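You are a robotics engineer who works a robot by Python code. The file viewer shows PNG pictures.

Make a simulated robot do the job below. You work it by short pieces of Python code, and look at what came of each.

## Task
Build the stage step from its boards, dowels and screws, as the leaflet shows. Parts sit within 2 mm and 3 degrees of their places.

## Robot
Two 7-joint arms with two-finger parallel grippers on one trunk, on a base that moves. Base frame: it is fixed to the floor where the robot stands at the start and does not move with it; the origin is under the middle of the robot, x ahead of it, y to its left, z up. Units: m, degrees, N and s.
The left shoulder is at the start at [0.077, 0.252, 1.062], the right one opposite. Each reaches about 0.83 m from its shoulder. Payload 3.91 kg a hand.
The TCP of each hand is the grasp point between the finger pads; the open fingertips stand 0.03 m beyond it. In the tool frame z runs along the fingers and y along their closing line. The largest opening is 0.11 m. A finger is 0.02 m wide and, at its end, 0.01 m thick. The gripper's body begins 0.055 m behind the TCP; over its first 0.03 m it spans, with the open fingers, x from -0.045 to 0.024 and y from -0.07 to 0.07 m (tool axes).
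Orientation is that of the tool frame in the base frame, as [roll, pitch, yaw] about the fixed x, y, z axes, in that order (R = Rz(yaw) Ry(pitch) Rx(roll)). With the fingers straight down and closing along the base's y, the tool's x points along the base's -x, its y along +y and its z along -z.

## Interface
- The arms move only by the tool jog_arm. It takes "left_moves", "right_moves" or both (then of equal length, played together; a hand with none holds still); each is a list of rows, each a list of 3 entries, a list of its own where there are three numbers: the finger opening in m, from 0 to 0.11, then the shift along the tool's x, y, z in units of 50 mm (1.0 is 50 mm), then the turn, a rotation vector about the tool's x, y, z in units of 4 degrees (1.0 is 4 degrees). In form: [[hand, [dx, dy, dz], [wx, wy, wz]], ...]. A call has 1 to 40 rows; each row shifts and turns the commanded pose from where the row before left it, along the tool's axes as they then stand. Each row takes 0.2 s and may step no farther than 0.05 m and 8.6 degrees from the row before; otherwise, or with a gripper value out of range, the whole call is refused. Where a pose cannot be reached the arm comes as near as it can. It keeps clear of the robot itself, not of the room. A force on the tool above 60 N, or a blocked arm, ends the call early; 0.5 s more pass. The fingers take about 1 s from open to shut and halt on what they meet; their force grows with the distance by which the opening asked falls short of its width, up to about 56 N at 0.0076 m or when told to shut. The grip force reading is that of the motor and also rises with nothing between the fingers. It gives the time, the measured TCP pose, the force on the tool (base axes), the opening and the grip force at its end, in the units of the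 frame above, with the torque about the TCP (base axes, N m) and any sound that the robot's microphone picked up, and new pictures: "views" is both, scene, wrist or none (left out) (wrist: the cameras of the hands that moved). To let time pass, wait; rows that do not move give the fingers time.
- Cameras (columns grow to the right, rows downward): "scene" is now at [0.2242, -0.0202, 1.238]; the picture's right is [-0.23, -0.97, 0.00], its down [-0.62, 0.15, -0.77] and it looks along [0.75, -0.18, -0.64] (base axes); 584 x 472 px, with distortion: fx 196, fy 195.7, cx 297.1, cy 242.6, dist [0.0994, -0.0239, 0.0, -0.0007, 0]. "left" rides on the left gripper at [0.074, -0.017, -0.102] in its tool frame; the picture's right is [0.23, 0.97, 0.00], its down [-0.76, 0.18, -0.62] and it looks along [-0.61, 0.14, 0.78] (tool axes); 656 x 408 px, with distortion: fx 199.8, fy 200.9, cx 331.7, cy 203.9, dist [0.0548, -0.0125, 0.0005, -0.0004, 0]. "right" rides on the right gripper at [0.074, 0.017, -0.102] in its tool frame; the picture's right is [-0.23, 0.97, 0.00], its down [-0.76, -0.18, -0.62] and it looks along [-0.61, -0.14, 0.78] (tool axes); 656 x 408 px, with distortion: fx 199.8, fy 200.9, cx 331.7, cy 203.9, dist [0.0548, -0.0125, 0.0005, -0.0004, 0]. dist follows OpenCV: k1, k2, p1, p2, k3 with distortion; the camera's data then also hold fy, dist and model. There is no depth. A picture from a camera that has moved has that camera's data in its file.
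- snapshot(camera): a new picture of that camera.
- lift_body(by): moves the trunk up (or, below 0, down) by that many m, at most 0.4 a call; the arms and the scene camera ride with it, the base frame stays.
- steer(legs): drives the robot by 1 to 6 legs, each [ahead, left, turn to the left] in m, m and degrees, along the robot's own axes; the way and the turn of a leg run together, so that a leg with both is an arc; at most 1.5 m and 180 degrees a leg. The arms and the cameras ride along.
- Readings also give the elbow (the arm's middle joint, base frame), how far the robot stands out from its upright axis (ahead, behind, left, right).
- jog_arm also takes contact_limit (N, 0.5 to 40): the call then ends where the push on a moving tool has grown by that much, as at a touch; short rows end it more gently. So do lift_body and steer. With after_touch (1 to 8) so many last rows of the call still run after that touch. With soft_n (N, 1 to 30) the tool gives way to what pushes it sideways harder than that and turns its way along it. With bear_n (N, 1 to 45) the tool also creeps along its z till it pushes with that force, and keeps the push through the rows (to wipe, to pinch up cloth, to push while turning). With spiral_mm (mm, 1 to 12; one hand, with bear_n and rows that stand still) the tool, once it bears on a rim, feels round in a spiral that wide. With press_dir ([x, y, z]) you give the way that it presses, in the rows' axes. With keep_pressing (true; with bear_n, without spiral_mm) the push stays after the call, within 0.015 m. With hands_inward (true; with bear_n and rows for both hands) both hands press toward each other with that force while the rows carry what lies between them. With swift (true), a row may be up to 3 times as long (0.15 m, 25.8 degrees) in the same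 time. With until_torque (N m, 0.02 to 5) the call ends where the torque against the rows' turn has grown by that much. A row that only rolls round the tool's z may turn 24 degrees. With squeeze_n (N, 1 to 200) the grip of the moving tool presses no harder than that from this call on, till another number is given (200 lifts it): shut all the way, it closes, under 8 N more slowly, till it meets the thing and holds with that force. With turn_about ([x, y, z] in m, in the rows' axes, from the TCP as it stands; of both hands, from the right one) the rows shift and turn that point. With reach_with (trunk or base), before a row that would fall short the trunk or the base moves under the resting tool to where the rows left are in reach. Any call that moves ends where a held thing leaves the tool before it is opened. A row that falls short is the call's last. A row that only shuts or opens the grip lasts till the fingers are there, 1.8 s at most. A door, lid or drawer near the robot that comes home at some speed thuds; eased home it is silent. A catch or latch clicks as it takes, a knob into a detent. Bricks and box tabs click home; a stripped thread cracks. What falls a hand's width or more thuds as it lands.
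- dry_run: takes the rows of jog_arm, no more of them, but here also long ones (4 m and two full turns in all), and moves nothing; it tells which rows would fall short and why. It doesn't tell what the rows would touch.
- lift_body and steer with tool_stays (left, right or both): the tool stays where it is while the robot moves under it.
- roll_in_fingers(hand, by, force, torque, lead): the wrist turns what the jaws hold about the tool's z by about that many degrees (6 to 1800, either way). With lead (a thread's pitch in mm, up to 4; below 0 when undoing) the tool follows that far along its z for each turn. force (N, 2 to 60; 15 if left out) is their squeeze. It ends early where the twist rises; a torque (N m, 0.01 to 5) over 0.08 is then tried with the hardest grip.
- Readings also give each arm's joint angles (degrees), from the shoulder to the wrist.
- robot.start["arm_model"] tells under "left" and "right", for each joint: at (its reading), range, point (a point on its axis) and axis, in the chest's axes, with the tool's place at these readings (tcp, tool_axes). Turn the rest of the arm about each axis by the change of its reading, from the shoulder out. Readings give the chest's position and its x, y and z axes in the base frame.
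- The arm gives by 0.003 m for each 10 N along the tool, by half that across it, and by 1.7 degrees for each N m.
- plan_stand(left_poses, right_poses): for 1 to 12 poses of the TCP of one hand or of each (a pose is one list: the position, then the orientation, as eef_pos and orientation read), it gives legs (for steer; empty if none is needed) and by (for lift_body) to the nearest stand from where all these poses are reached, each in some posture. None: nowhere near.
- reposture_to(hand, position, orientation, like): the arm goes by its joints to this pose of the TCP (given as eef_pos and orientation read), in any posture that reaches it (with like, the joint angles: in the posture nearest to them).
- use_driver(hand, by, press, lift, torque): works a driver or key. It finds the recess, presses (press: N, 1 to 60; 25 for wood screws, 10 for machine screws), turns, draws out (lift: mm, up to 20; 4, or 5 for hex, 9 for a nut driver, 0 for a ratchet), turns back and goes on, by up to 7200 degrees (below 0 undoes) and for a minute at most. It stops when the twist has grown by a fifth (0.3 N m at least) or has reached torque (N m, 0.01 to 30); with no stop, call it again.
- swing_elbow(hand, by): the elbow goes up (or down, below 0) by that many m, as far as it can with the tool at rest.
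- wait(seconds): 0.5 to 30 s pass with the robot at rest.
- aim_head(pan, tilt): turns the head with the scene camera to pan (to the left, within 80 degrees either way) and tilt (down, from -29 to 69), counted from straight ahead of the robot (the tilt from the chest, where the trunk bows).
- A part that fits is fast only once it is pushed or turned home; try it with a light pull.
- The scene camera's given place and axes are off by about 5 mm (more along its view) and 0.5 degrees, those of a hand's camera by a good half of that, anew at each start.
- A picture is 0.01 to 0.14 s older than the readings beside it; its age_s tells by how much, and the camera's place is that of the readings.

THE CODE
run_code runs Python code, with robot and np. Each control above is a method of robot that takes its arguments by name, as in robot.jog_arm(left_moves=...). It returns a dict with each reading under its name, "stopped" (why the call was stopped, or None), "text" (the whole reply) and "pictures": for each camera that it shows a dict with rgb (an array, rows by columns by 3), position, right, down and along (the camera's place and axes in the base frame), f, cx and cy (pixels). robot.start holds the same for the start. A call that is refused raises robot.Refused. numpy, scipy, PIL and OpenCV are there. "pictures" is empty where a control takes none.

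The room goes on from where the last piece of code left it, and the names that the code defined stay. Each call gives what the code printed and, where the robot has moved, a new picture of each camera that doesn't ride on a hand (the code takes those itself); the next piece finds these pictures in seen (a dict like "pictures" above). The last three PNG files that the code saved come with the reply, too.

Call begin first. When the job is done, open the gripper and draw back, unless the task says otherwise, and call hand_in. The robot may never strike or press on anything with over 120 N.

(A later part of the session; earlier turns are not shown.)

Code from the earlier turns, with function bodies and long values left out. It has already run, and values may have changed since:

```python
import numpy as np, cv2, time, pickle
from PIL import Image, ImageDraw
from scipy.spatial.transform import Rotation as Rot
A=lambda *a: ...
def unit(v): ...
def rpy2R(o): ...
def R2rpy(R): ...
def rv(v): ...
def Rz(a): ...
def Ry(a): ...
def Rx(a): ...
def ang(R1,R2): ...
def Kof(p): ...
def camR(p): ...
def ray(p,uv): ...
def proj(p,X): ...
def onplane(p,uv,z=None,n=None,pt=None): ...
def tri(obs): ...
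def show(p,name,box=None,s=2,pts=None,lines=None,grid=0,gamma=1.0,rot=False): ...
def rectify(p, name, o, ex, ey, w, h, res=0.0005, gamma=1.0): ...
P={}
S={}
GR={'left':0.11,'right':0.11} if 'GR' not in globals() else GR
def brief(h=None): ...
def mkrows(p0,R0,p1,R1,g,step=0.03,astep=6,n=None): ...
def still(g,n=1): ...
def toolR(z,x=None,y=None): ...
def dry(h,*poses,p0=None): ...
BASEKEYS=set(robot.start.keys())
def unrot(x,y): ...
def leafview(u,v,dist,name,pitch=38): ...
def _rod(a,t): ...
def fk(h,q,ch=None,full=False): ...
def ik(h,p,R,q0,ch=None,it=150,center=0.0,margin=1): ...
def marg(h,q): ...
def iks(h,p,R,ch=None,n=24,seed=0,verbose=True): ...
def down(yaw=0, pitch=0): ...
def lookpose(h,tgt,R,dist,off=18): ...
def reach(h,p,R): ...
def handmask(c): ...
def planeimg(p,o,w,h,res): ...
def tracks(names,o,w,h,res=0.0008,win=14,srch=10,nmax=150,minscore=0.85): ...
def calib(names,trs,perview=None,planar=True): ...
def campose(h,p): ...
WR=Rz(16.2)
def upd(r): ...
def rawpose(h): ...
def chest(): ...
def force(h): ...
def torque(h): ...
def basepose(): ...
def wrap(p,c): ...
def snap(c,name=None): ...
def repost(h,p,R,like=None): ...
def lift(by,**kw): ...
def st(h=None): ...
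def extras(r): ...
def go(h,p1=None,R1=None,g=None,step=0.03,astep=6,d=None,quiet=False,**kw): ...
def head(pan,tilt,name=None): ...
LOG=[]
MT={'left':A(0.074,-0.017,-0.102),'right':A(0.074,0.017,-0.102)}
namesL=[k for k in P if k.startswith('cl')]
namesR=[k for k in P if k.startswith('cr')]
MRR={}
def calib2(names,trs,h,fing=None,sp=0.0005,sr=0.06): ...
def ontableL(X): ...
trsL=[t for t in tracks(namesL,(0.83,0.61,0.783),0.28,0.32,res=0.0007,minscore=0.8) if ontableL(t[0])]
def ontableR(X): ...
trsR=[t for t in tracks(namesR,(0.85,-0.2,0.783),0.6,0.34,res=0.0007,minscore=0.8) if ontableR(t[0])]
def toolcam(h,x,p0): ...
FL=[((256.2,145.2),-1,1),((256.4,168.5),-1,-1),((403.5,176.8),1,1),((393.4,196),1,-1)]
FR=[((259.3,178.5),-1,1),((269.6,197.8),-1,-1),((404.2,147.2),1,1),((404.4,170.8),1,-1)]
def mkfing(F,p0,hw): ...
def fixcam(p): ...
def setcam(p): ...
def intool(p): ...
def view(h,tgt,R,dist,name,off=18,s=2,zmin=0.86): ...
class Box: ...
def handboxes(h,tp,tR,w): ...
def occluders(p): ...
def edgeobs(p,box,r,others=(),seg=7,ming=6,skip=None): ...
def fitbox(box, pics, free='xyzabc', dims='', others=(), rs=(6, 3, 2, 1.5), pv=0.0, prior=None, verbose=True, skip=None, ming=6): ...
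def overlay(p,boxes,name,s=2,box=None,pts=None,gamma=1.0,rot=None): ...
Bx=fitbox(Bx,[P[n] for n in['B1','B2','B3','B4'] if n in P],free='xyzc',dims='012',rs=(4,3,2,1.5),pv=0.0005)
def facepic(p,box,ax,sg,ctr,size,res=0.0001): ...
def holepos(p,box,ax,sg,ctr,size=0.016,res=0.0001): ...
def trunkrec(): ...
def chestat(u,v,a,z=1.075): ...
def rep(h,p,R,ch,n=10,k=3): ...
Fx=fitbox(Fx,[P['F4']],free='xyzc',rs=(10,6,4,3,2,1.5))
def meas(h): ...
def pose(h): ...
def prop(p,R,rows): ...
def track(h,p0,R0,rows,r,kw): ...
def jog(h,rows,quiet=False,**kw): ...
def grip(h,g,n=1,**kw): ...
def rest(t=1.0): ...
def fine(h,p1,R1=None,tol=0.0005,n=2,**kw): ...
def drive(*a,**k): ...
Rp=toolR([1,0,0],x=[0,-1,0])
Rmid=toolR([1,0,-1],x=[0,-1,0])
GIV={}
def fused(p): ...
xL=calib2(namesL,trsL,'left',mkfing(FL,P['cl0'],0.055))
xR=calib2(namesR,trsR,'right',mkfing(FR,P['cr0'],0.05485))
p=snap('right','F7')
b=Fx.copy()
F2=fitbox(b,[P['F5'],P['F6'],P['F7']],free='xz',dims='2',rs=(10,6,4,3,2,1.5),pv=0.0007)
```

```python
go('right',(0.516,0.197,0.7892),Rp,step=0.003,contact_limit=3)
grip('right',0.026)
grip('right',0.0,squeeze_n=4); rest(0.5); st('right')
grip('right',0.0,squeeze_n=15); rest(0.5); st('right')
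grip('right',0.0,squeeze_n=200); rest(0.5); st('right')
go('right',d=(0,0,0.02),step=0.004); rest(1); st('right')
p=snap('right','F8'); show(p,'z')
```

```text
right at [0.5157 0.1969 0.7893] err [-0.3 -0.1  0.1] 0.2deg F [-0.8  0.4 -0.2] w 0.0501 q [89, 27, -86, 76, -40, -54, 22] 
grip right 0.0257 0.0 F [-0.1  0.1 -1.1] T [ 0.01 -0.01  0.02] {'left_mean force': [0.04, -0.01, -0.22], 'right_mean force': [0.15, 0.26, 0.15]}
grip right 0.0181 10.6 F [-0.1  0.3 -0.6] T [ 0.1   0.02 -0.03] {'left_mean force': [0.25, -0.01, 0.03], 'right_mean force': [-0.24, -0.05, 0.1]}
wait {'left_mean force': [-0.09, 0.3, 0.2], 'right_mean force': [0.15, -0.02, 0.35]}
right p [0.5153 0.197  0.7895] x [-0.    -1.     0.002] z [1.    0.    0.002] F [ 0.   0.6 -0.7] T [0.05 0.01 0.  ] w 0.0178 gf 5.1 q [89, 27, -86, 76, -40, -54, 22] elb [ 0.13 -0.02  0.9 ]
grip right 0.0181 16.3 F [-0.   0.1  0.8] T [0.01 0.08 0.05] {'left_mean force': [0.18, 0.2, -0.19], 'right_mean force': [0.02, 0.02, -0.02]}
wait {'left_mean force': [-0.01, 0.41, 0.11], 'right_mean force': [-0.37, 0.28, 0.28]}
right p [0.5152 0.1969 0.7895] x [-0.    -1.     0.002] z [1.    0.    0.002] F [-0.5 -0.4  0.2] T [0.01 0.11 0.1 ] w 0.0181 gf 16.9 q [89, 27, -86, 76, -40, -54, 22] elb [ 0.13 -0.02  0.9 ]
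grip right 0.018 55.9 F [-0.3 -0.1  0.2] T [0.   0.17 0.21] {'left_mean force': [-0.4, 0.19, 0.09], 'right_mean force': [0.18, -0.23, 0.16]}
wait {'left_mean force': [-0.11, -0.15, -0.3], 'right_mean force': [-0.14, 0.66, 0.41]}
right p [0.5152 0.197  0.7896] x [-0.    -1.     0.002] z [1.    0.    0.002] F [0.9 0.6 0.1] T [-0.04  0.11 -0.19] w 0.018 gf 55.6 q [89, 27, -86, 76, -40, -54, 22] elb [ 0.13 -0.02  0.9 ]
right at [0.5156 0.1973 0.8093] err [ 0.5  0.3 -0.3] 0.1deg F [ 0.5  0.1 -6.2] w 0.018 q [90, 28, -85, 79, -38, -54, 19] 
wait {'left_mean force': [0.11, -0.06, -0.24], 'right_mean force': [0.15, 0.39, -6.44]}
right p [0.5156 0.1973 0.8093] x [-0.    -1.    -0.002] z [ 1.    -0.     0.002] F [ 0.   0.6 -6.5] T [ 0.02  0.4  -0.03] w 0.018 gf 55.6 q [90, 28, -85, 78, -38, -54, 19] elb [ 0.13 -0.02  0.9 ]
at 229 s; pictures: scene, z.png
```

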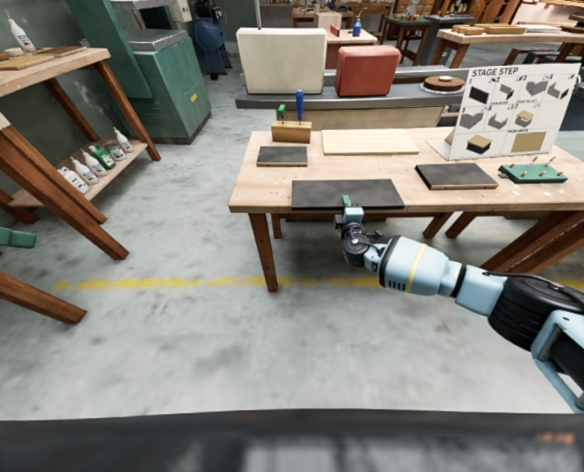

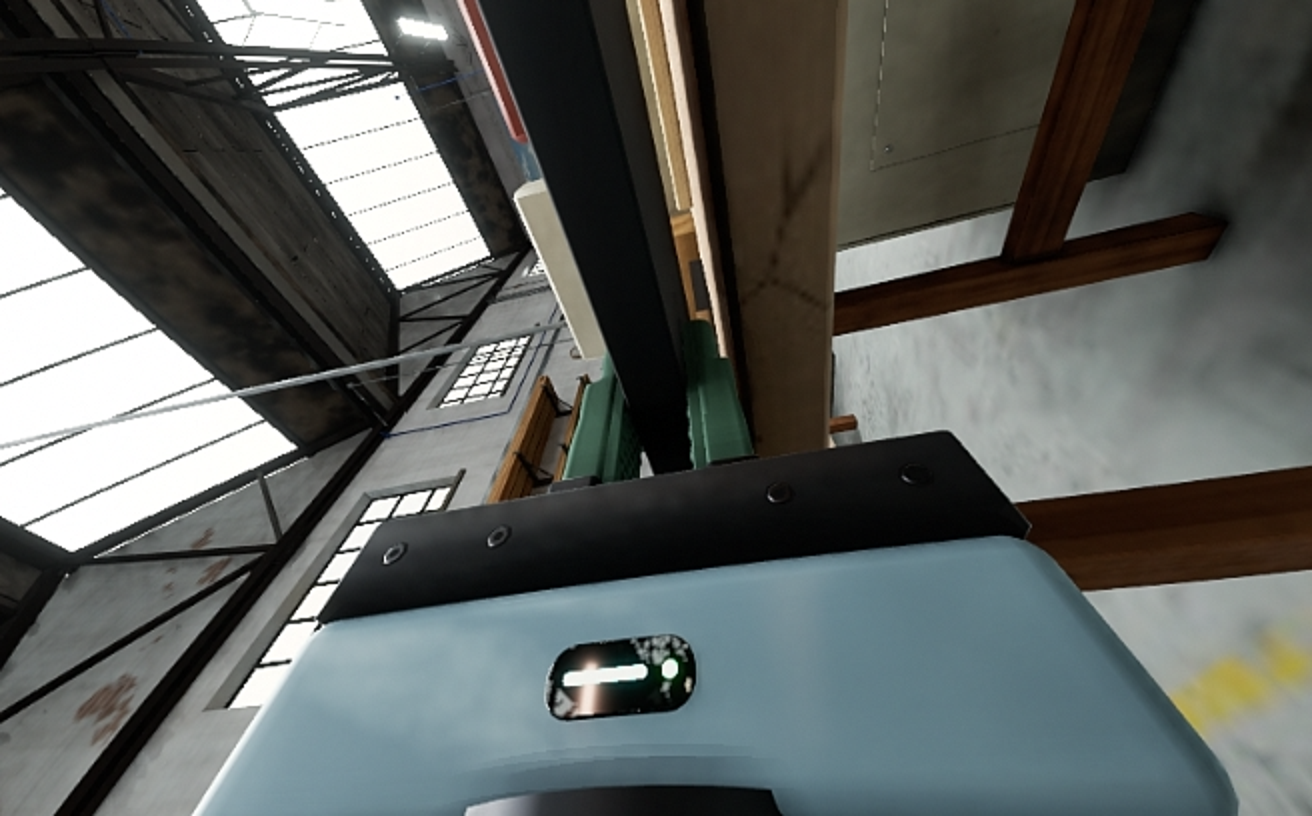

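```python
Rd=toolR([0,0,-1],x=[0,-1,0])
dry('right',((0.47,0.19,0.93),Rp),((0.43,0.16,0.98),Rmid),((0.38,0.14,0.98),Rd))
go('right',(0.47,0.19,0.93),Rp,step=0.015)
go('right',(0.43,0.16,0.98),Rmid,step=0.015,astep=4)
go('right',(0.38,0.14,0.98),Rd,step=0.015,astep=4)
rest(1); st('right')
```

```text
11 every row is in reach
right at [0.4703 0.1898 0.9296] err [ 0.3 -0.2 -0.4] 0.1deg F [-0.7  0.1 -5.7] w 0.018 q [98, 39, -82, 104, -21, -64, 4] 
right at [0.4296 0.1617 0.98  ] err [-0.4  1.7  0. ] 0.2deg F [-0.8 -0.8 -6.2] w 0.018 q [118, 43, -76, 106, 50, -80, -28] 
right at [0.3808 0.1394 0.9795] err [ 0.8 -0.6 -0.5] 0.2deg F [ 0.8  0.1 -5.7] w 0.018 q [125, 35, -76, 81, 90, -105, -44] 
wait {'left_mean force': [0.19, 0.0, -0.09], 'right_mean force': [0.03, 0.13, -6.18]}
right p [0.3808 0.1394 0.9795] x [ 0.003 -1.    -0.003] z [-0.     0.003 -1.   ] F [ 0.2 -0.3 -6.2] T [0.01 0.   0.  ] w 0.018 gf 56.3 q [125, 35, -76, 81, 90, -105, -44] elb [ 0.15 -0.05  1.09]
at 239 s; pictures: scene
```

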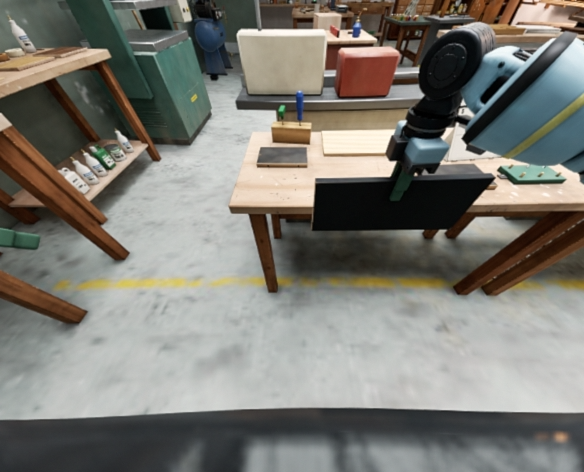

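```python
st('left')
pr,Rr=pose('right')
Fh=Box(pr+A(0,0,-0.062),np.eye(3),(0.018,0.36,0.15))   # x thickness, y length, z height
end=Fh.pt(0,0.18,0)
Rl=toolR([0.35,-1,-0.1],x=[-1,0,0])
print(iks('left',lookpose('left',end,Rl,0.2),Rl,verbose=False)[:3])
print(reach('left',lookpose('left',end,Rl,0.22),Rl))
```

```text
left p [0.1808 0.7855 1.0318] x [-0.863 -0.    -0.505] z [ 0.505 -0.002 -0.863] F [ 0.7 -0.4 -0.2] T [0.02 0.03 0.  ] w 0.11 gf 0.0 q [128, 96, -67, 134, 91, -87, 38] elb [-0.15  0.95  1.08]
[array([ 65.05  ,  24.0426, -30.9257,  99.1522,  93.1458, -45.6254,  40.1927]), array([ 117.5925,   41.6725, -108.4934,   99.1303,   44.402 ,   18.9533,  124.0799]), array([  65.5598,   24.7882,  -31.9316,   99.1261,  -86.029 ,   44.694 , -139.923 ])]
(True, 'every row is in reach')
at 239 s; pictures: scene
```

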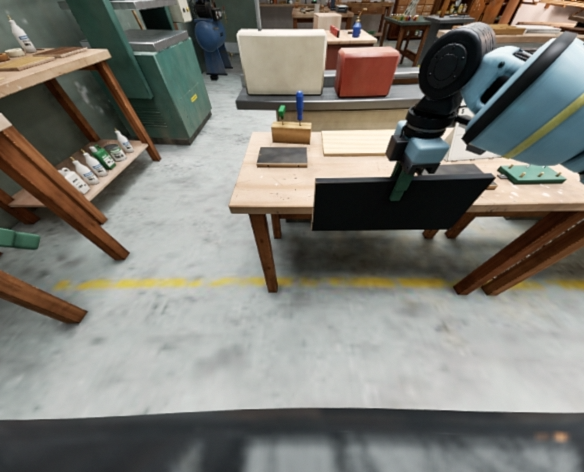

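```python
view('left',end,Rl,0.24,'E1',off=14,s=0,zmin=0.7)
Rl2=toolR([-0.2,-1,-0.1],x=[-1,0,0])
view('left',end,Rl2,0.19,'E2',off=14,s=0,zmin=0.7)
Rl3=toolR([0.6,-1,-0.7],x=[-1,0,0])
go('left',d=(-0.03,0.05,0))
view('left',Fh.pt(0,0.14,0.01),Rl3,0.30,'E3',off=14,s=0,zmin=0.7)
pics=[P[n] for n in('E1','E2','E3') if n in P]
F2=fitbox(Fh,pics,free='xyzabc',dims='02',rs=(8,5,3,2,1.5),pv=0.0005)
for i,p in enumerate(F2.pics): overlay(p,[F2],f'z{i}',rot=False)
```

```text
left at [0.3523 0.4498 0.915 ] err [-0.5  0.5  1.5] 0.2deg F [-0.7 -0.1 -0.3] w 0.11 q [83, 46, -61, 103, 132, -24, 20] 
left at [0.4256 0.3959 0.908 ] err [ 1.2 -0.1 -0.1] 0.3deg F [ 0.2 -0.3 -1. ] w 0.11 q [99, 14, -60, 41, 142, -80, 0] 
left at [0.3962 0.445  0.907 ] err [ 0.5 -0.9 -1. ] 0.2deg F [ 0.1 -0.6  0.7] w 0.11 q [93, 25, -57, 58, 142, -77, 4] 
left at [0.2977 0.4298 1.0109] err [-1.   1.1 -0.4] 0.3deg F [ 0.3 -0.8  0.4] w 0.11 q [119, 50, -79, 123, 75, -42, 94] 
Box(c=[380.4 139.5 917.7] x=[ 0.9999  0.0039 -0.0107] y=[-0.0039  1.      0.0015] z=[ 0.0107 -0.0015  0.9999] dim=[ 17.6 360.  148.8]) n [64, 54, 70] med px 0.11 sd [0.67 0.64 0.47 2.15 1.36 3.02 0.14 0.51] ('pv', [[-0.2, 0.2, 0.0], [0.0, -0.4, -0.1], [0.2, 0.2, 0.1]])
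at 248 s; pictures: scene, z0.png, z1.png, z2.png
```

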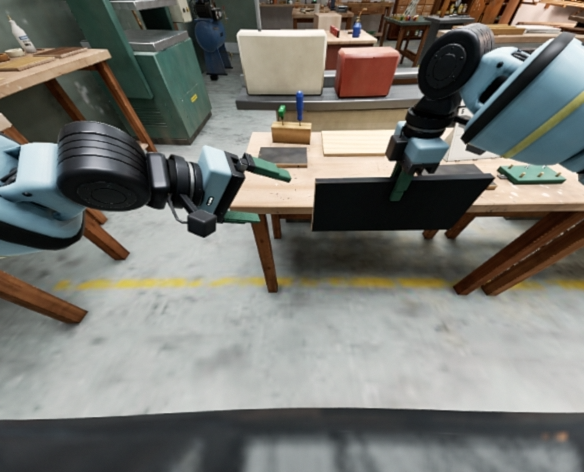

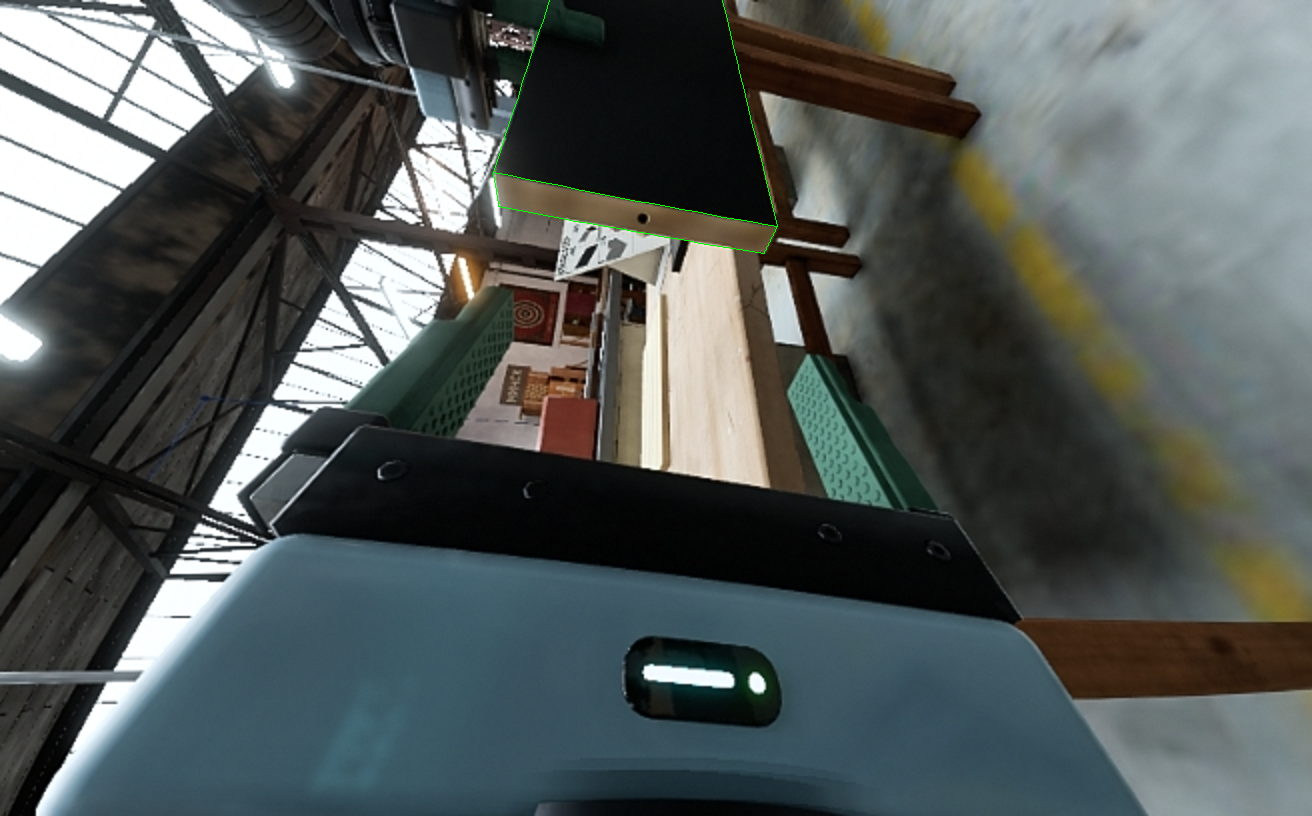

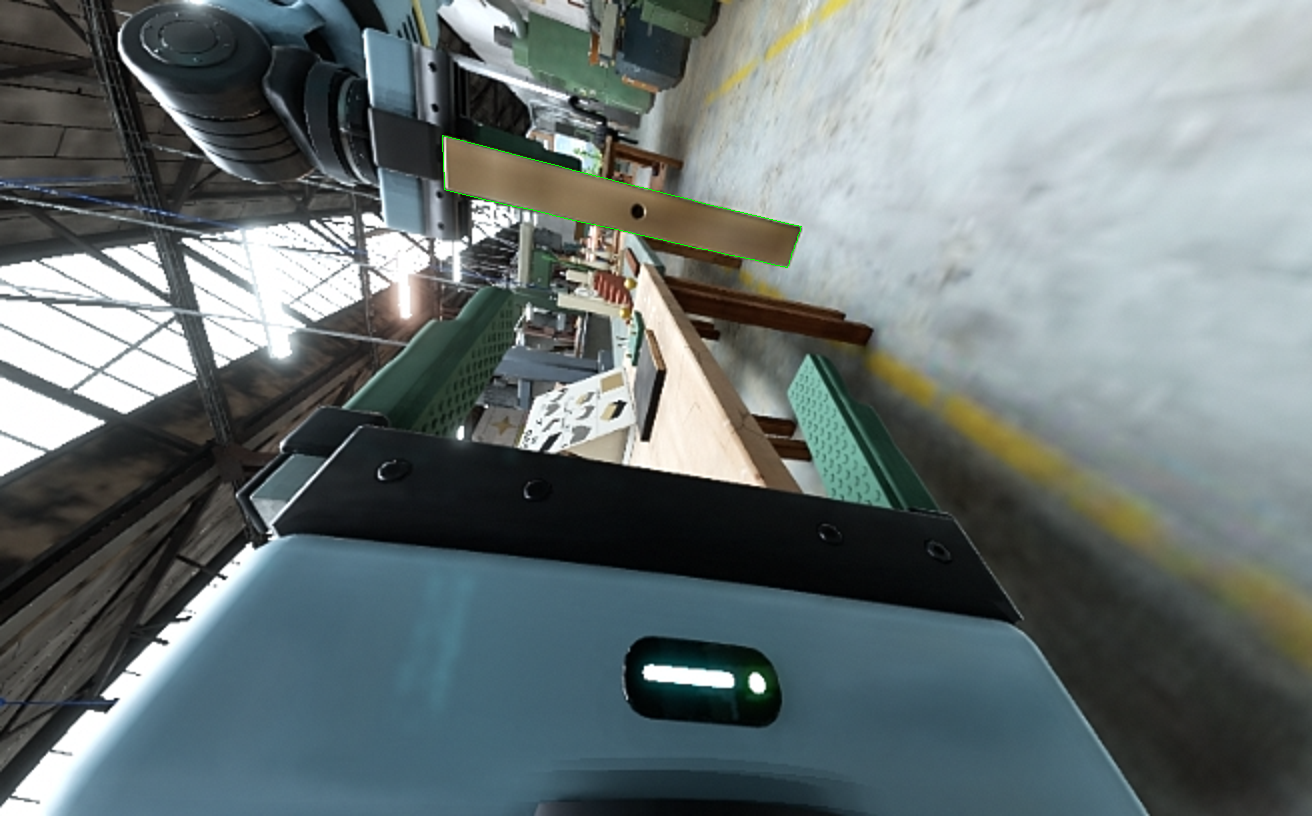

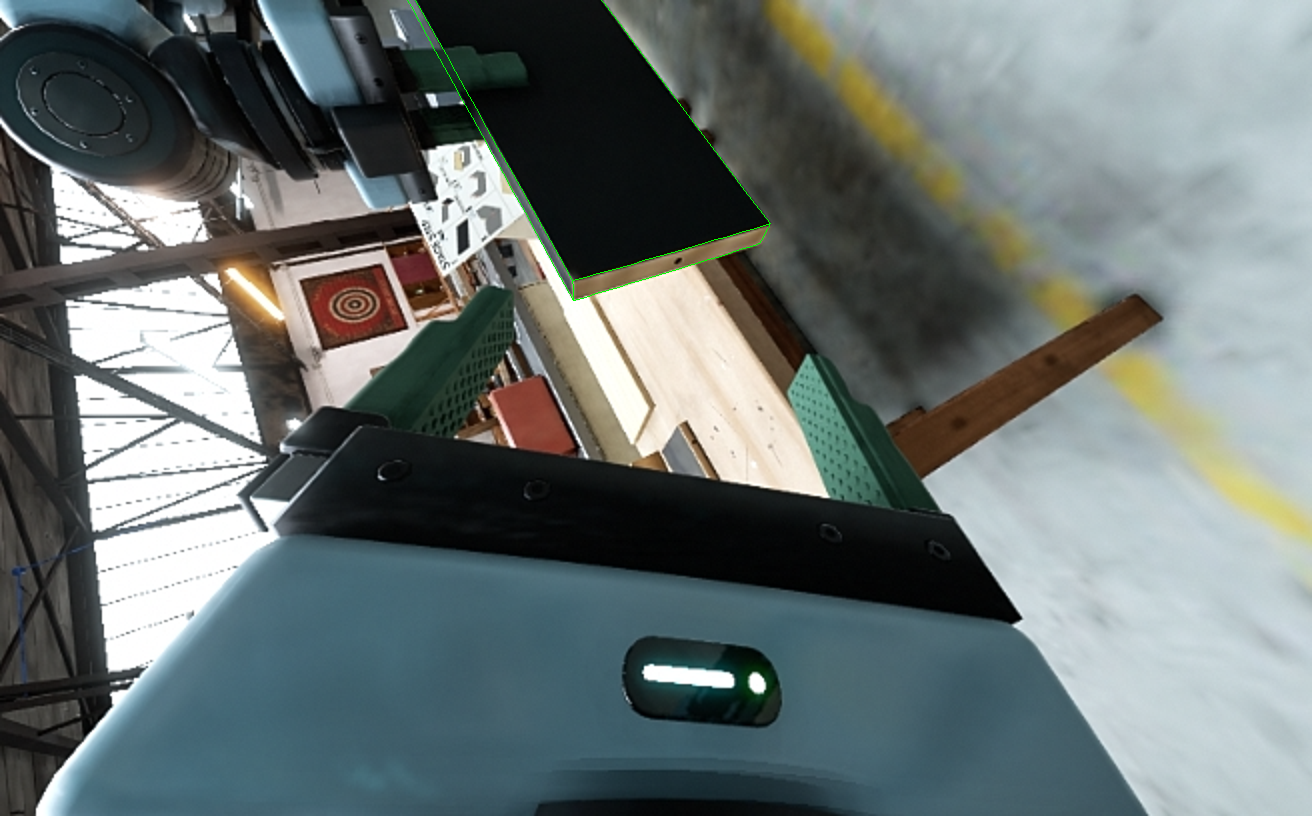

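```python
ims=[]
for p in F2.pics:
    c,d,im=holepos(p,F2,1,1,(0,0,0),size=0.013); print(c*1000,d*1000); ims.append(cv2.resize(im,(390,390)))
Image.fromarray(np.hstack(ims)).save('z.png')
go('left',(0.25,0.6,1.03),down(-30,30))
drive(0.15,0.36,0)
st()
```

```text
[  0.0038 180.      -0.2204] 6.4411575485463235
[ -0.1229 180.      -0.0569] 6.14215660094261
[ -0.0029 180.       0.4228] 5.763024685390192
left at [0.2494 0.6    1.0298] err [-0.6  0.  -0.2] 0.4deg F [-0.5 -0.3 -0.1] w 0.11 q [139, 66, -83, 128, 93, -78, 35] 
drive None [0.1477 0.3662 0.7   ] {}
left p [0.6086 0.6083 1.0295] x [-0.756  0.426 -0.497] z [ 0.431 -0.247 -0.868] F [ 0.2 -0.4  0. ] T [ 0.02 -0.01  0.02] w 0.11 gf 0.0 q [139, 66, -83, 128, 93, -78, 35] elb [0.37 0.92 1.12]
right p [0.7431 0.1488 0.9798] x [ 0.01 -1.    0.  ] z [-0.009 -0.    -1.   ] F [ 0.6  0.3 -5.9] T [-0.01 -0.   -0.02] w 0.018 gf 56.0 q [126, 35, -77, 80, 91, -106, -44] elb [ 0.52 -0.05  1.09]
at 254 s; pictures: scene, z.png
```

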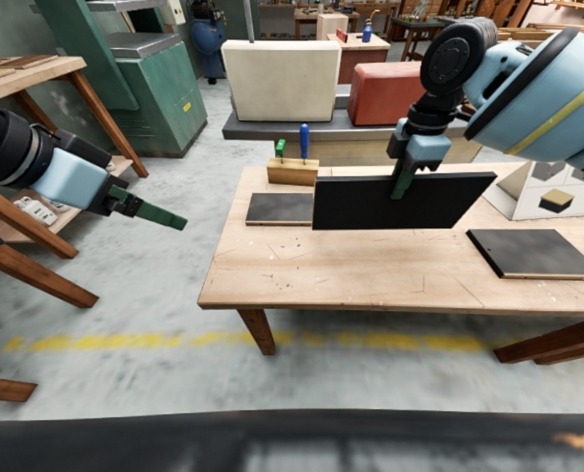

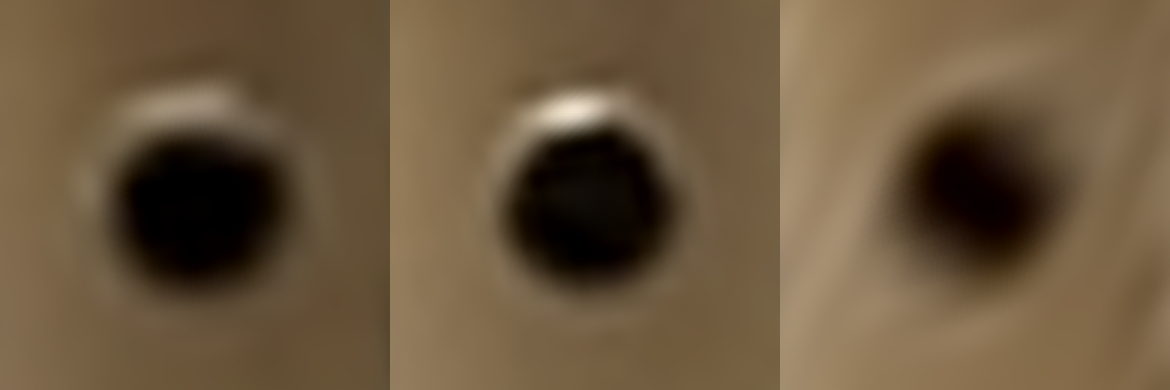

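```python
fine('right',A(0.72,0.10,0.927),Rd,step=0.015)
r=go('right',d=(0,0,-0.014),step=0.001,contact_limit=4); rest(1); st('right')
```

```text
right fine [0.72   0.1    0.9269] err [-0.   0.  -0.1] 0.25deg F [ 0.2  0.4 -6.7] q [122, 45, -81, 90, 90, -99, -44]
  jog right stopped: stopped in row 13 (right hand): the force on the tool changed by as much as was asked; the commanded pose now lies on the row's line, as far along as the tool got {'stopped in row 13 (right hand)': "the force on the tool changed by as much as was asked; the commanded pose now lies on the row's line, as far along as the tool got"}
right at [0.7204 0.0998 0.918 ] err [ 0.4 -0.2  5.2] 0.5deg F [-0.2  0.1 -6.4] w 0.018 q [120, 45, -81, 90, 89, -98, -44] {'stopped in row 13 (right hand)': "the force on the tool changed by as much as was asked; the commanded pose now lies on the row's line, as far along as the tool got"}
wait {'left_mean force': [-0.03, 0.02, 0.02], 'right_mean force': [-0.29, 0.26, -5.73]}
right p [0.7204 0.0998 0.918 ] x [-0.005 -1.    -0.002] z [-0.002  0.002 -1.   ] F [ 0.3  0.5 -5.5] T [0.21 0.04 0.03] w 0.018 gf 55.8 q [120, 45, -81, 90, 89, -98, -44] elb [ 0.49 -0.1   1.07]
at 261 s; pictures: scene
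```

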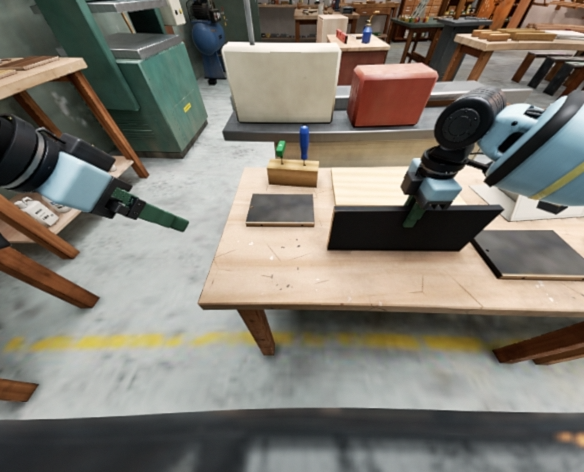

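```python
lib9=r'''
def mf(h,t=1.0):
    upd(robot.wait(seconds=t)); return WR@A(S[h+'_mean force'])
def rest(t=1.0):
    r=upd(robot.wait(seconds=t)); e={k:v for k,v in extras(r).items() if 'mean force' not in k}
    if e: print('wait',e)
    return r
def extras(r): return {k:v for k,v in r.items() if k not in BASEKEYS and 'allow a turn' not in k and 'mean force' not in k and not k.startswith('stopped in')}
def nudge(h,d,w=None,g=None,n=1,**kw):
    # plain relative step in the table frame (d in m, w rotation vector in degrees about the TCP)
    p,R=pose(h); R1=R if w is None else rv(w)@R
    return jog(h,mkrows(p,R,p+A(d),R1,GR[h] if g is None else g,n=n),quiet=True,**kw)
def load(h,target,axis=(0,0,1),k=0.0003,tol=0.6,nmax=8,maxstep=0.002):
    # move against axis until the force along it reads target
    axis=unit(axis)
    for i in range(nmax):
        f=mf(h,0.6); e=target-f@axis
        print('   load',np.round(f,1),'T',np.round(torque(h),2),pose(h)[0])
        if abs(e)<tol: break
        nudge(h,-axis*np.clip(e*k*0.9,-maxstep,maxstep),n=2)
    return f
def release(h,g,w0=None):
    w0=S[h+'_gripper_width'] if w0 is None else w0
    rows=still(w0+0.004,2)+still(w0+0.008,2)+still(g,2)
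    r=jog(h,rows,quiet=True); print('release',h,S[h+'_gripper_width'],extras(r) or ''); return r
'''
open('lib9.py','w').write(lib9); exec(lib9)
load('right',0.5)
release('right',0.05)
go('right',d=(0,0,0.07),step=0.01)
p=snap('scene','s3')
Fx=fitbox(Box((0.72,0.1,0.855),np.eye(3),(0.018,0.36,0.15)),[p],free='xyc',rs=(6,4,3,2,1.5)); overlay(p,[Fx],'z')
```

```text
load [ 0.4  0.4 -5.8] T [ 0.19 -0.05  0.01] [0.7204 0.0998 0.918 ]
   load [ 0.5 -0.3 -3.6] T [ 0.17 -0.07 -0.04] [0.7202 0.0998 0.917 ]
   load [ 0.  -0.8  2.2] T [0.22 0.   0.  ] [0.7202 0.1    0.9165]
   load [1.5 0.3 0.1] T [ 0.14 -0.04 -0.02] [0.72   0.1002 0.917 ]
release right 0.0499 
right at [0.7187 0.1007 0.9837] err [-1.4  0.5 -3.8] 0.0deg F [-0.2  0.3  0.4] w 0.0499 q [126, 44, -77, 88, 92, -105, -44] 
Box(c=[722.4 111.3 855. ] x=[ 1.    -0.004  0.   ] y=[0.004 1.    0.   ] z=[0. 0. 1.] dim=[ 18. 360. 150.]) n [66] med px 0.26 sd [0.32 0.92 2.94]
at 271 s; pictures: scene, z.png
```

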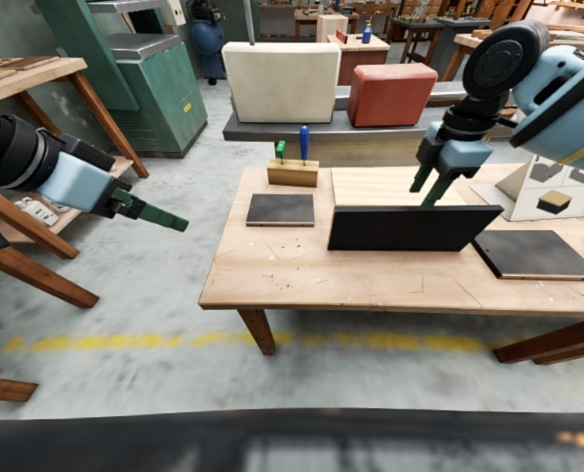

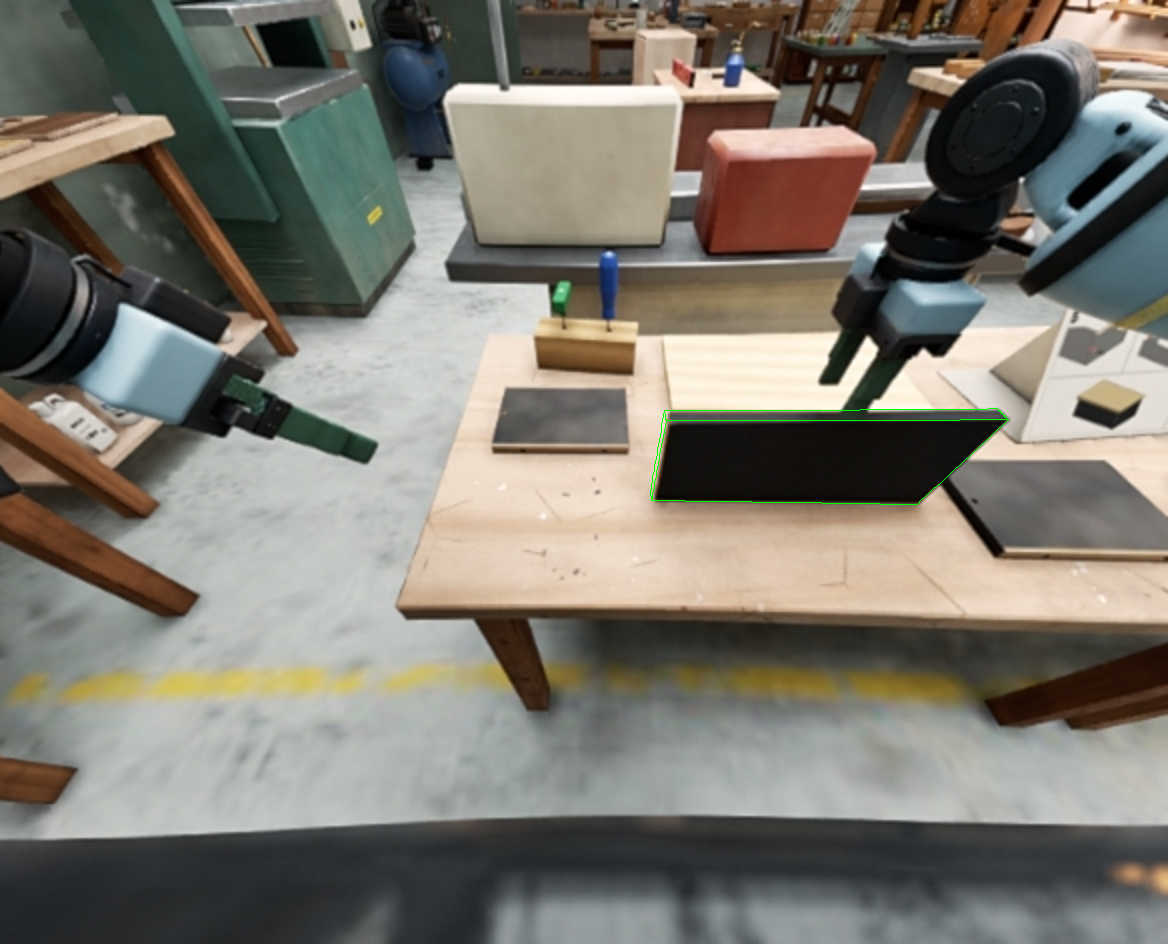

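```python
go('right',(0.70,0.08,1.04),Rd)
go('right',(0.58,-0.08,1.06),down(45,20),g=0.11)
go('left',(0.62,0.50,1.0),down(0,15))
drive(0.30,0.30,0)
view('left',(0.88,0.43,0.79),down(0,15),0.28,'B5',s=0)
view('left',(0.90,0.43,0.79),down(-50,15),0.27,'B6',s=0)
Bx.dim=A(0.15,0.219,0.018); Bx.c[2]=0.789
Bx=fitbox(Bx,[P['B5'],P['B6']],free='xyzc',rs=(8,4,3,2,1.5),pv=0.0005,others=[Fx])
overlay(Bx.pics[0],[Bx],'z'); st()
```

```text
right at [0.702  0.0795 1.0429] err [ 2.  -0.5  2.9] 0.3deg F [-0.1  0.1 -0.1] w 0.0499 q [139, 46, -86, 88, 101, -106, -46] 
right at [ 0.5806 -0.0816  1.0597] err [ 0.6 -1.6 -0.3] 0.2deg F [ 0.2 -0.   0.5] w 0.1098 q [139, 86, -78, 107, 108, -99, -18] 
left at [0.6202 0.5005 0.9992] err [ 0.2  0.5 -0.8] 0.2deg F [0.2 0.4 0.2] w 0.11 q [140, 37, -90, 117, 93, -90, 80] 
drive None [ 0.2969  0.3047 -0.1   ] {}
left at [0.8262 0.4471 0.9459] err [0.8 0.1 0.5] 0.2deg F [-0.2  0.7 -0.6] w 0.11 q [133, 37, -93, 109, 86, -86, 72] 
left at [0.8811 0.4791 0.9375] err [-0.3  0.5  0.4] 0.5deg F [-0.9 -0.2 -0.1] w 0.11 q [128, 41, -90, 94, 94, -79, 4] 
Box(c=[885.4 421.8 787.2] x=[ 1.     -0.0074  0.    ] y=[0.0074 1.     0.    ] z=[0. 0. 1.] dim=[150. 219.  18.]) n [108, 29] med px 0.10 sd [0.41 0.45 0.47 0.88] ('pv', [[0.4, -0.2, 0.5], [-0.4, 0.2, -0.5]])
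left p [0.8811 0.4791 0.9375] x [-0.617  0.743 -0.261] z [ 0.164 -0.203 -0.965] F [-0.1  0.1  0.3] T [ 0.    0.02 -0.03] w 0.11 gf 0.1 q [128, 41, -90, 94, 94, -79, 4] elb [0.65 0.75 1.1 ]
right p [ 0.7251 -0.152   1.0588] x [-0.671 -0.659 -0.34 ] z [ 0.239  0.242 -0.94 ] F [-0.4  0.8  0.8] T [ 0.02  0.04 -0.03] w 0.1098 gf 0.0 q [139, 86, -78, 107, 108, -99, -18] elb [ 0.42 -0.28  1.09]
at 282 s; pictures: scene, z.png
```

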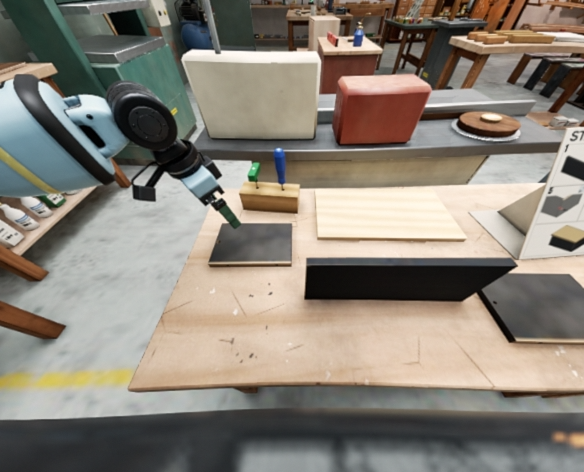

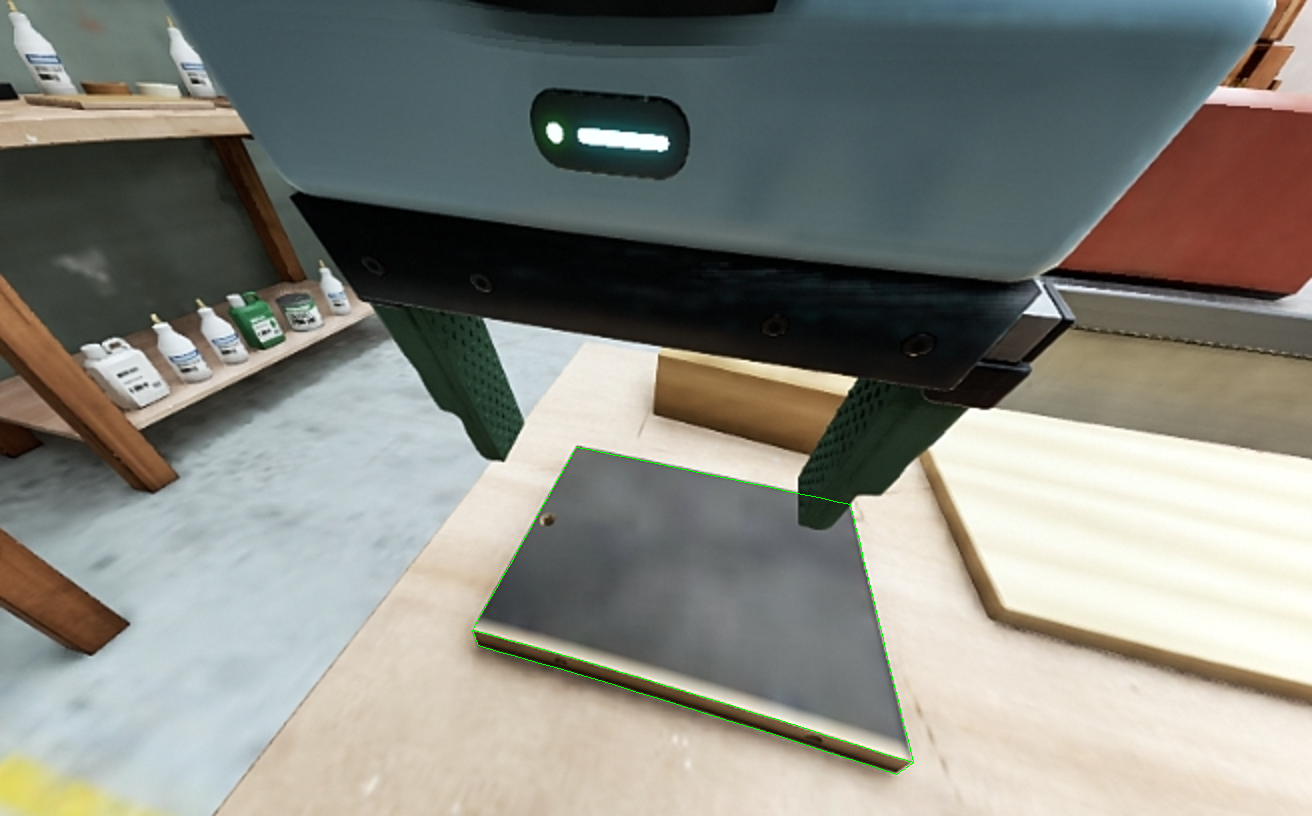

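```python
Rh=down(0,12)
dry('left',((0.93,0.423,0.90),Rh),((0.975,0.423,0.86),Rh),((0.975,0.423,0.8165),Rh),((0.66,0.43,0.8165),Rh))
go('left',(0.93,0.423,0.90),Rh); go('left',(0.975,0.423,0.85),Rh,step=0.015,contact_limit=4)
fine('left',A(0.975,0.423,0.817),Rh,step=0.005,contact_limit=4)
go('left',(0.85,0.428,0.817),Rh,step=0.005,contact_limit=12)
go('left',(0.75,0.432,0.817),Rh,step=0.005,contact_limit=12)
p=snap('left'); show(p,'z',rot=True)
```

```text
14 every row is in reach
left at [0.9296 0.4227 0.8988] err [-0.4 -0.3 -1.2] 0.4deg F [ 0.4 -0.4  0.1] w 0.11 q [129, 23, -98, 79, 87, -80, 57] 
left at [0.9752 0.4222 0.851 ] err [ 0.2 -0.8  1. ] 0.3deg F [0.4 0.  0. ] w 0.11 q [123, 17, -98, 63, 85, -75, 48] 
left fine [0.9753 0.4231 0.8171] err [0.3 0.1 0.1] 0.44deg F [-0.2  0.5 -0.5] q [119, 17, -98, 62, 83, -72, 48]
left at [0.8518 0.4304 0.8171] err [1.8 2.4 0.1] 0.1deg F [ 1.3 -0.   0.5] w 0.11 q [122, 31, -101, 100, 77, -75, 72] 
left at [0.7488 0.4324 0.8169] err [-1.2  0.4 -0.1] 0.1deg F [0.8 0.9 1.2] w 0.11 q [122, 37, -102, 123, 71, -79, 88]
at 301 s; pictures: scene, z.png
```

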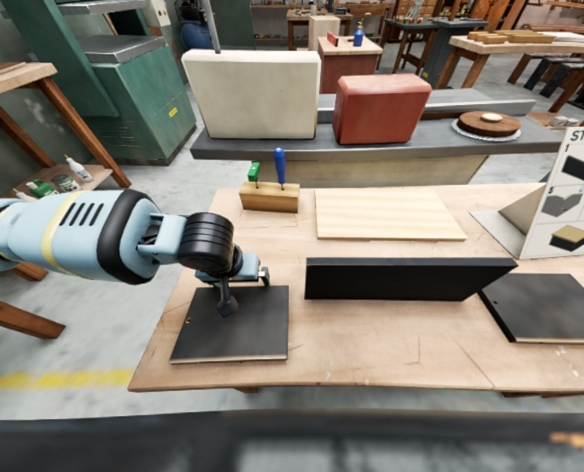

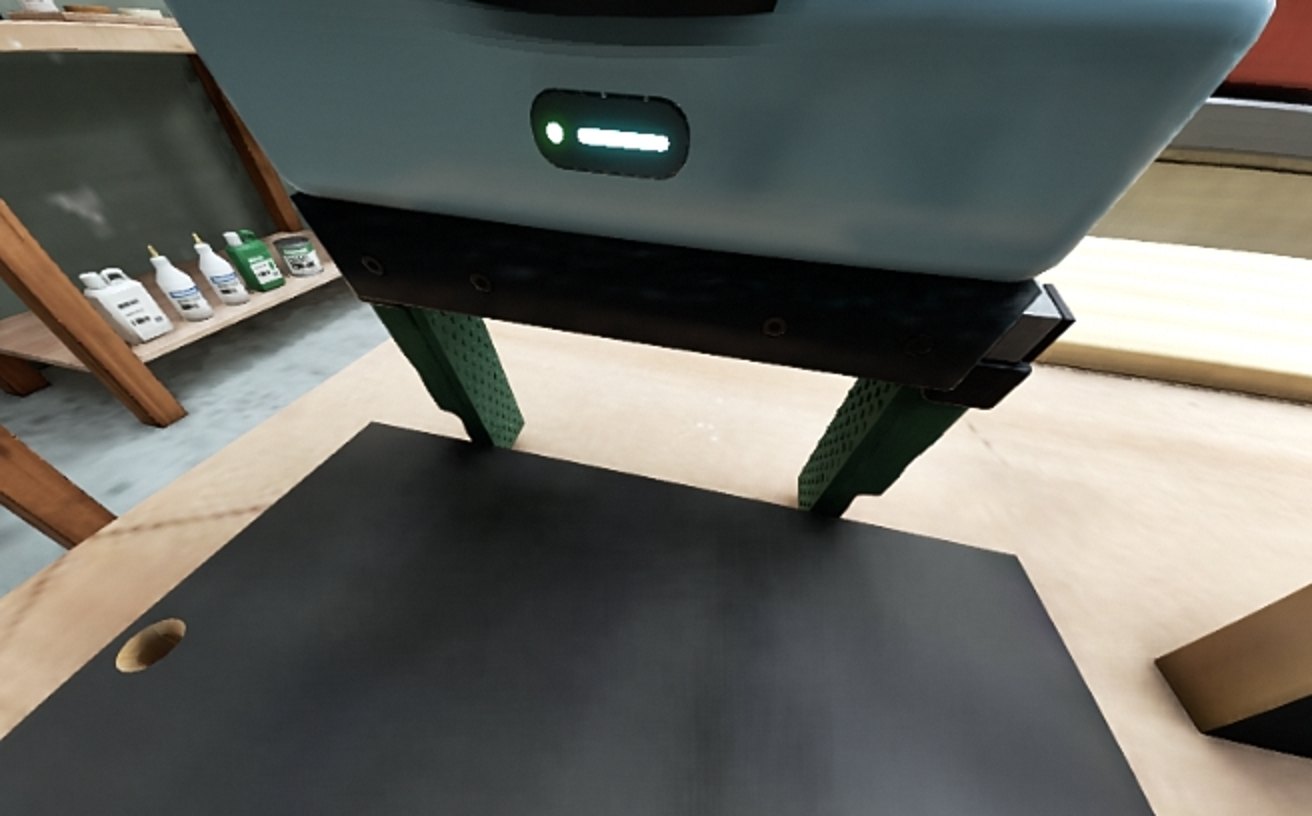

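```python
P['B7']=p
b=Box((0.668,0.432,0.789),np.eye(3),Bx.dim)
b=fitbox(b,[p],free='xyc',dims='1',rs=(12,8,4,3,2,1.5))
c,d,im=holepos(p,b,2,1,(0,0.1,0)); print(c*1000,d*1000,'from end',(b.dim[1]/2-c[1])*1000,'from far edge',(b.dim[0]/2-c[0])*1000)
off=pose('left')[0][0]-b.c[0]; print(off)
go('left',(0.554+0.027+off,0.432,0.817),Rh,step=0.004,contact_limit=12)
go('left',d=(0.008,0,0),step=0.004)
go('left',d=(0.0,0,0.05),step=0.015)
go('left',(0.66,0.46,0.96),down(-20,0))
p=snap('left','B8')
Bx=fitbox(Box((0.581,0.432,0.789),np.eye(3),Bx.dim),[p],free='xyc',rs=(8,4,3,2,1.5)); overlay(p,[Bx],'z')
```

```text
Box(c=[664.6 428.6 789. ] x=[ 1.     -0.0012  0.    ] y=[0.0012 1.     0.    ] z=[0. 0. 1.] dim=[150.  213.5  18. ]) n [88] med px 0.02 sd [0.07 0.05 1.04 0.09] 
[ 1.1481 98.2984  9.    ] 10.34976535475898 from end 8.436723920633243 from far edge 73.85186815993363
0.08418242342797866
left at [0.6659 0.4325 0.8166] err [ 0.7  0.5 -0.4] 0.2deg F [1.3 0.3 0.8] w 0.11 q [122, 38, -104, 138, 67, -83, 103] 
left at [0.6736 0.4322 0.8163] err [-0.3 -0.4 -0.3] 0.1deg F [ 0.8 -0.2  0.6] w 0.11 q [121, 38, -104, 136, 67, -83, 102] 
left at [0.6742 0.4323 0.8664] err [0.6 0.1 0. ] 0.1deg F [ 0.1  0.1 -0.2] w 0.11 q [127, 39, -99, 138, 77, -85, 100] 
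left at [0.6589 0.4604 0.9602] err [-1.1  0.4  0.2] 0.7deg F [-0.3 -0.5  0.1] w 0.11 q [136, 45, -88, 133, 106, -92, 69] 
Box(c=[585.4 429.7 789. ] x=[ 1.     -0.0026  0.    ] y=[0.0026 1.     0.    ] z=[0. 0. 1.] dim=[150. 219.  18.]) n [54] med px 0.09 sd [0.13 0.14 1.95]
at 309 s; pictures: scene, z.png
```

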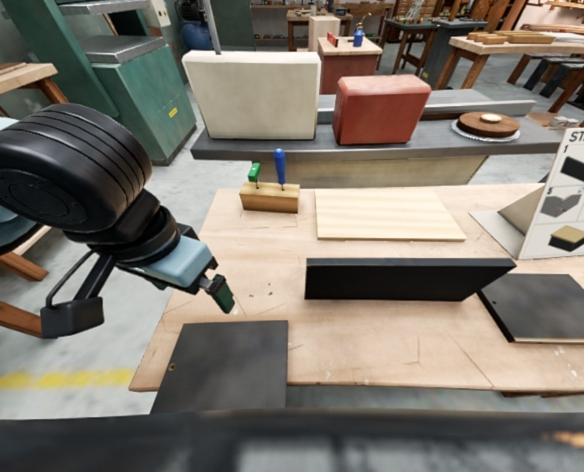

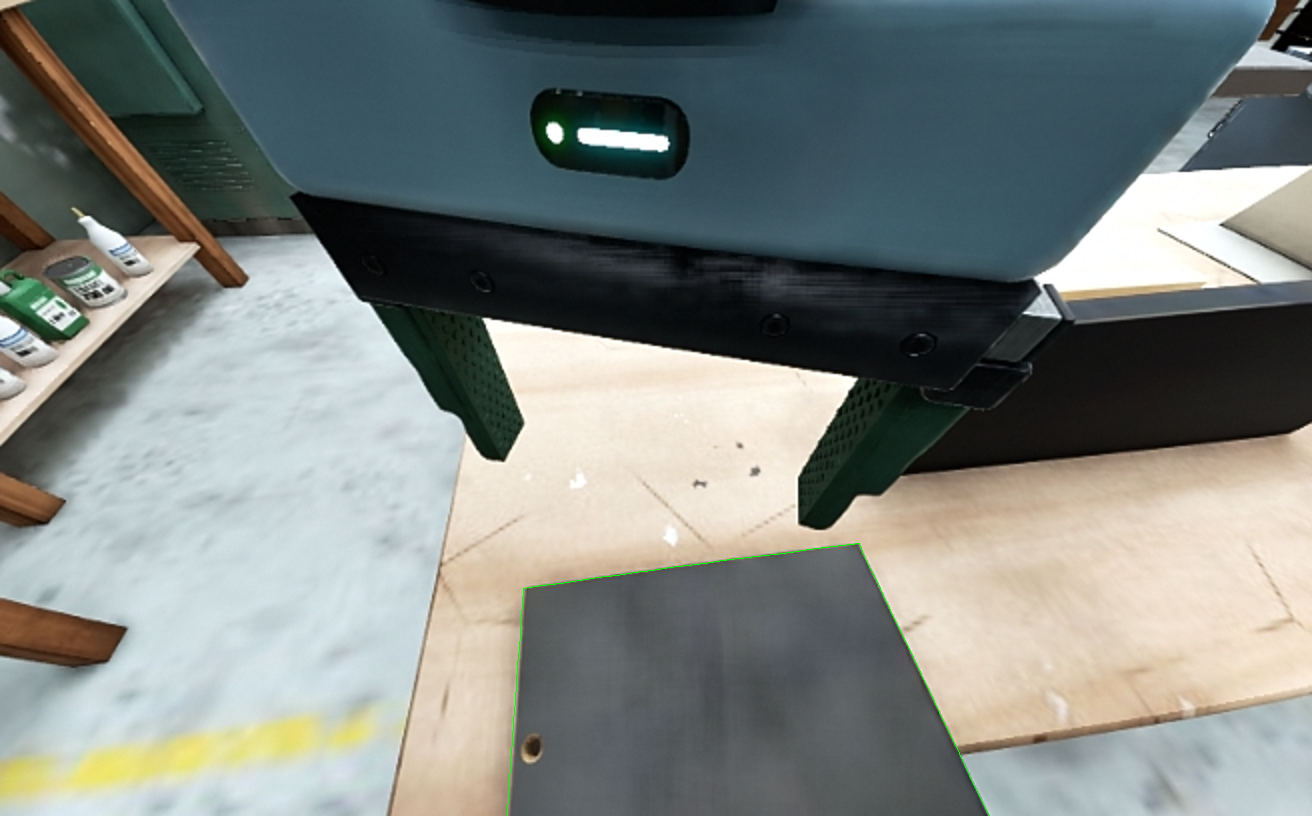

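```python
print([np.round(onplane(P['B8'],unrot(*q),0.777),4) for q in [(965,754),(1300,697)]])
go('left',(0.70,0.50,1.0),down(-60,10))
drive(-0.21,0.30,0)
RpL=toolR([1,0,0],x=[0,1,0]); RmidL=toolR([1,0,-1],x=[0,1,0])
dry('left',((0.40,0.52,0.93),RmidL),((0.43,0.465,0.86),RpL),((0.44,0.465,0.79),RpL),((0.515,0.465,0.788),RpL))
go('left',(0.40,0.52,0.93),RmidL)
p=snap('left','B9')
go('left',(0.43,0.465,0.86),RpL,g=0.06)
p=snap('left','B10')
b=fitbox(Bx,[P['B9'],P['B10']],free='xyzc',rs=(8,4,3,2,1.5),pv=0.0007)
overlay(b.pics[0],[b],'z',rot=False);overlay(b.pics[1],[b],'z2',rot=False)
```

```text
[array([0.5545, 0.3053, 0.777 ]), array([0.553 , 0.1033, 0.777 ])]
left at [0.6993 0.5002 0.9994] err [-0.7  0.2 -0.6] 0.7deg F [ 0.9  0.6 -0.2] w 0.11 q [135, 56, -81, 129, 106, -91, 16] 
drive None [-0.1871  0.2954  0.8   ] {}
13 every row is in reach
left at [0.3966 0.5187 0.9289] err [-3.4 -1.3 -1.1] 0.3deg F [-0.2  0.3  0.4] w 0.11 q [127, 51, -96, 119, 48, -72, -14] 
left at [0.4315 0.4659 0.8595] err [ 1.5  0.9 -0.5] 0.2deg F [ 0.  -0.5  0.1] w 0.0601 q [102, 39, -103, 109, -28, -76, 18] 
Box(c=[582.2 428.6 789.1] x=[ 1.     -0.0018  0.    ] y=[0.0018 1.     0.    ] z=[0. 0. 1.] dim=[150. 219.  18.]) n [68, 42] med px 0.10 sd [0.86 0.53 0.6  2.25] ('pv', [[0.0, 0.2, 0.4], [-0.0, -0.2, -0.4]])
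at 318 s; pictures: scene, z.png, z2.png
```

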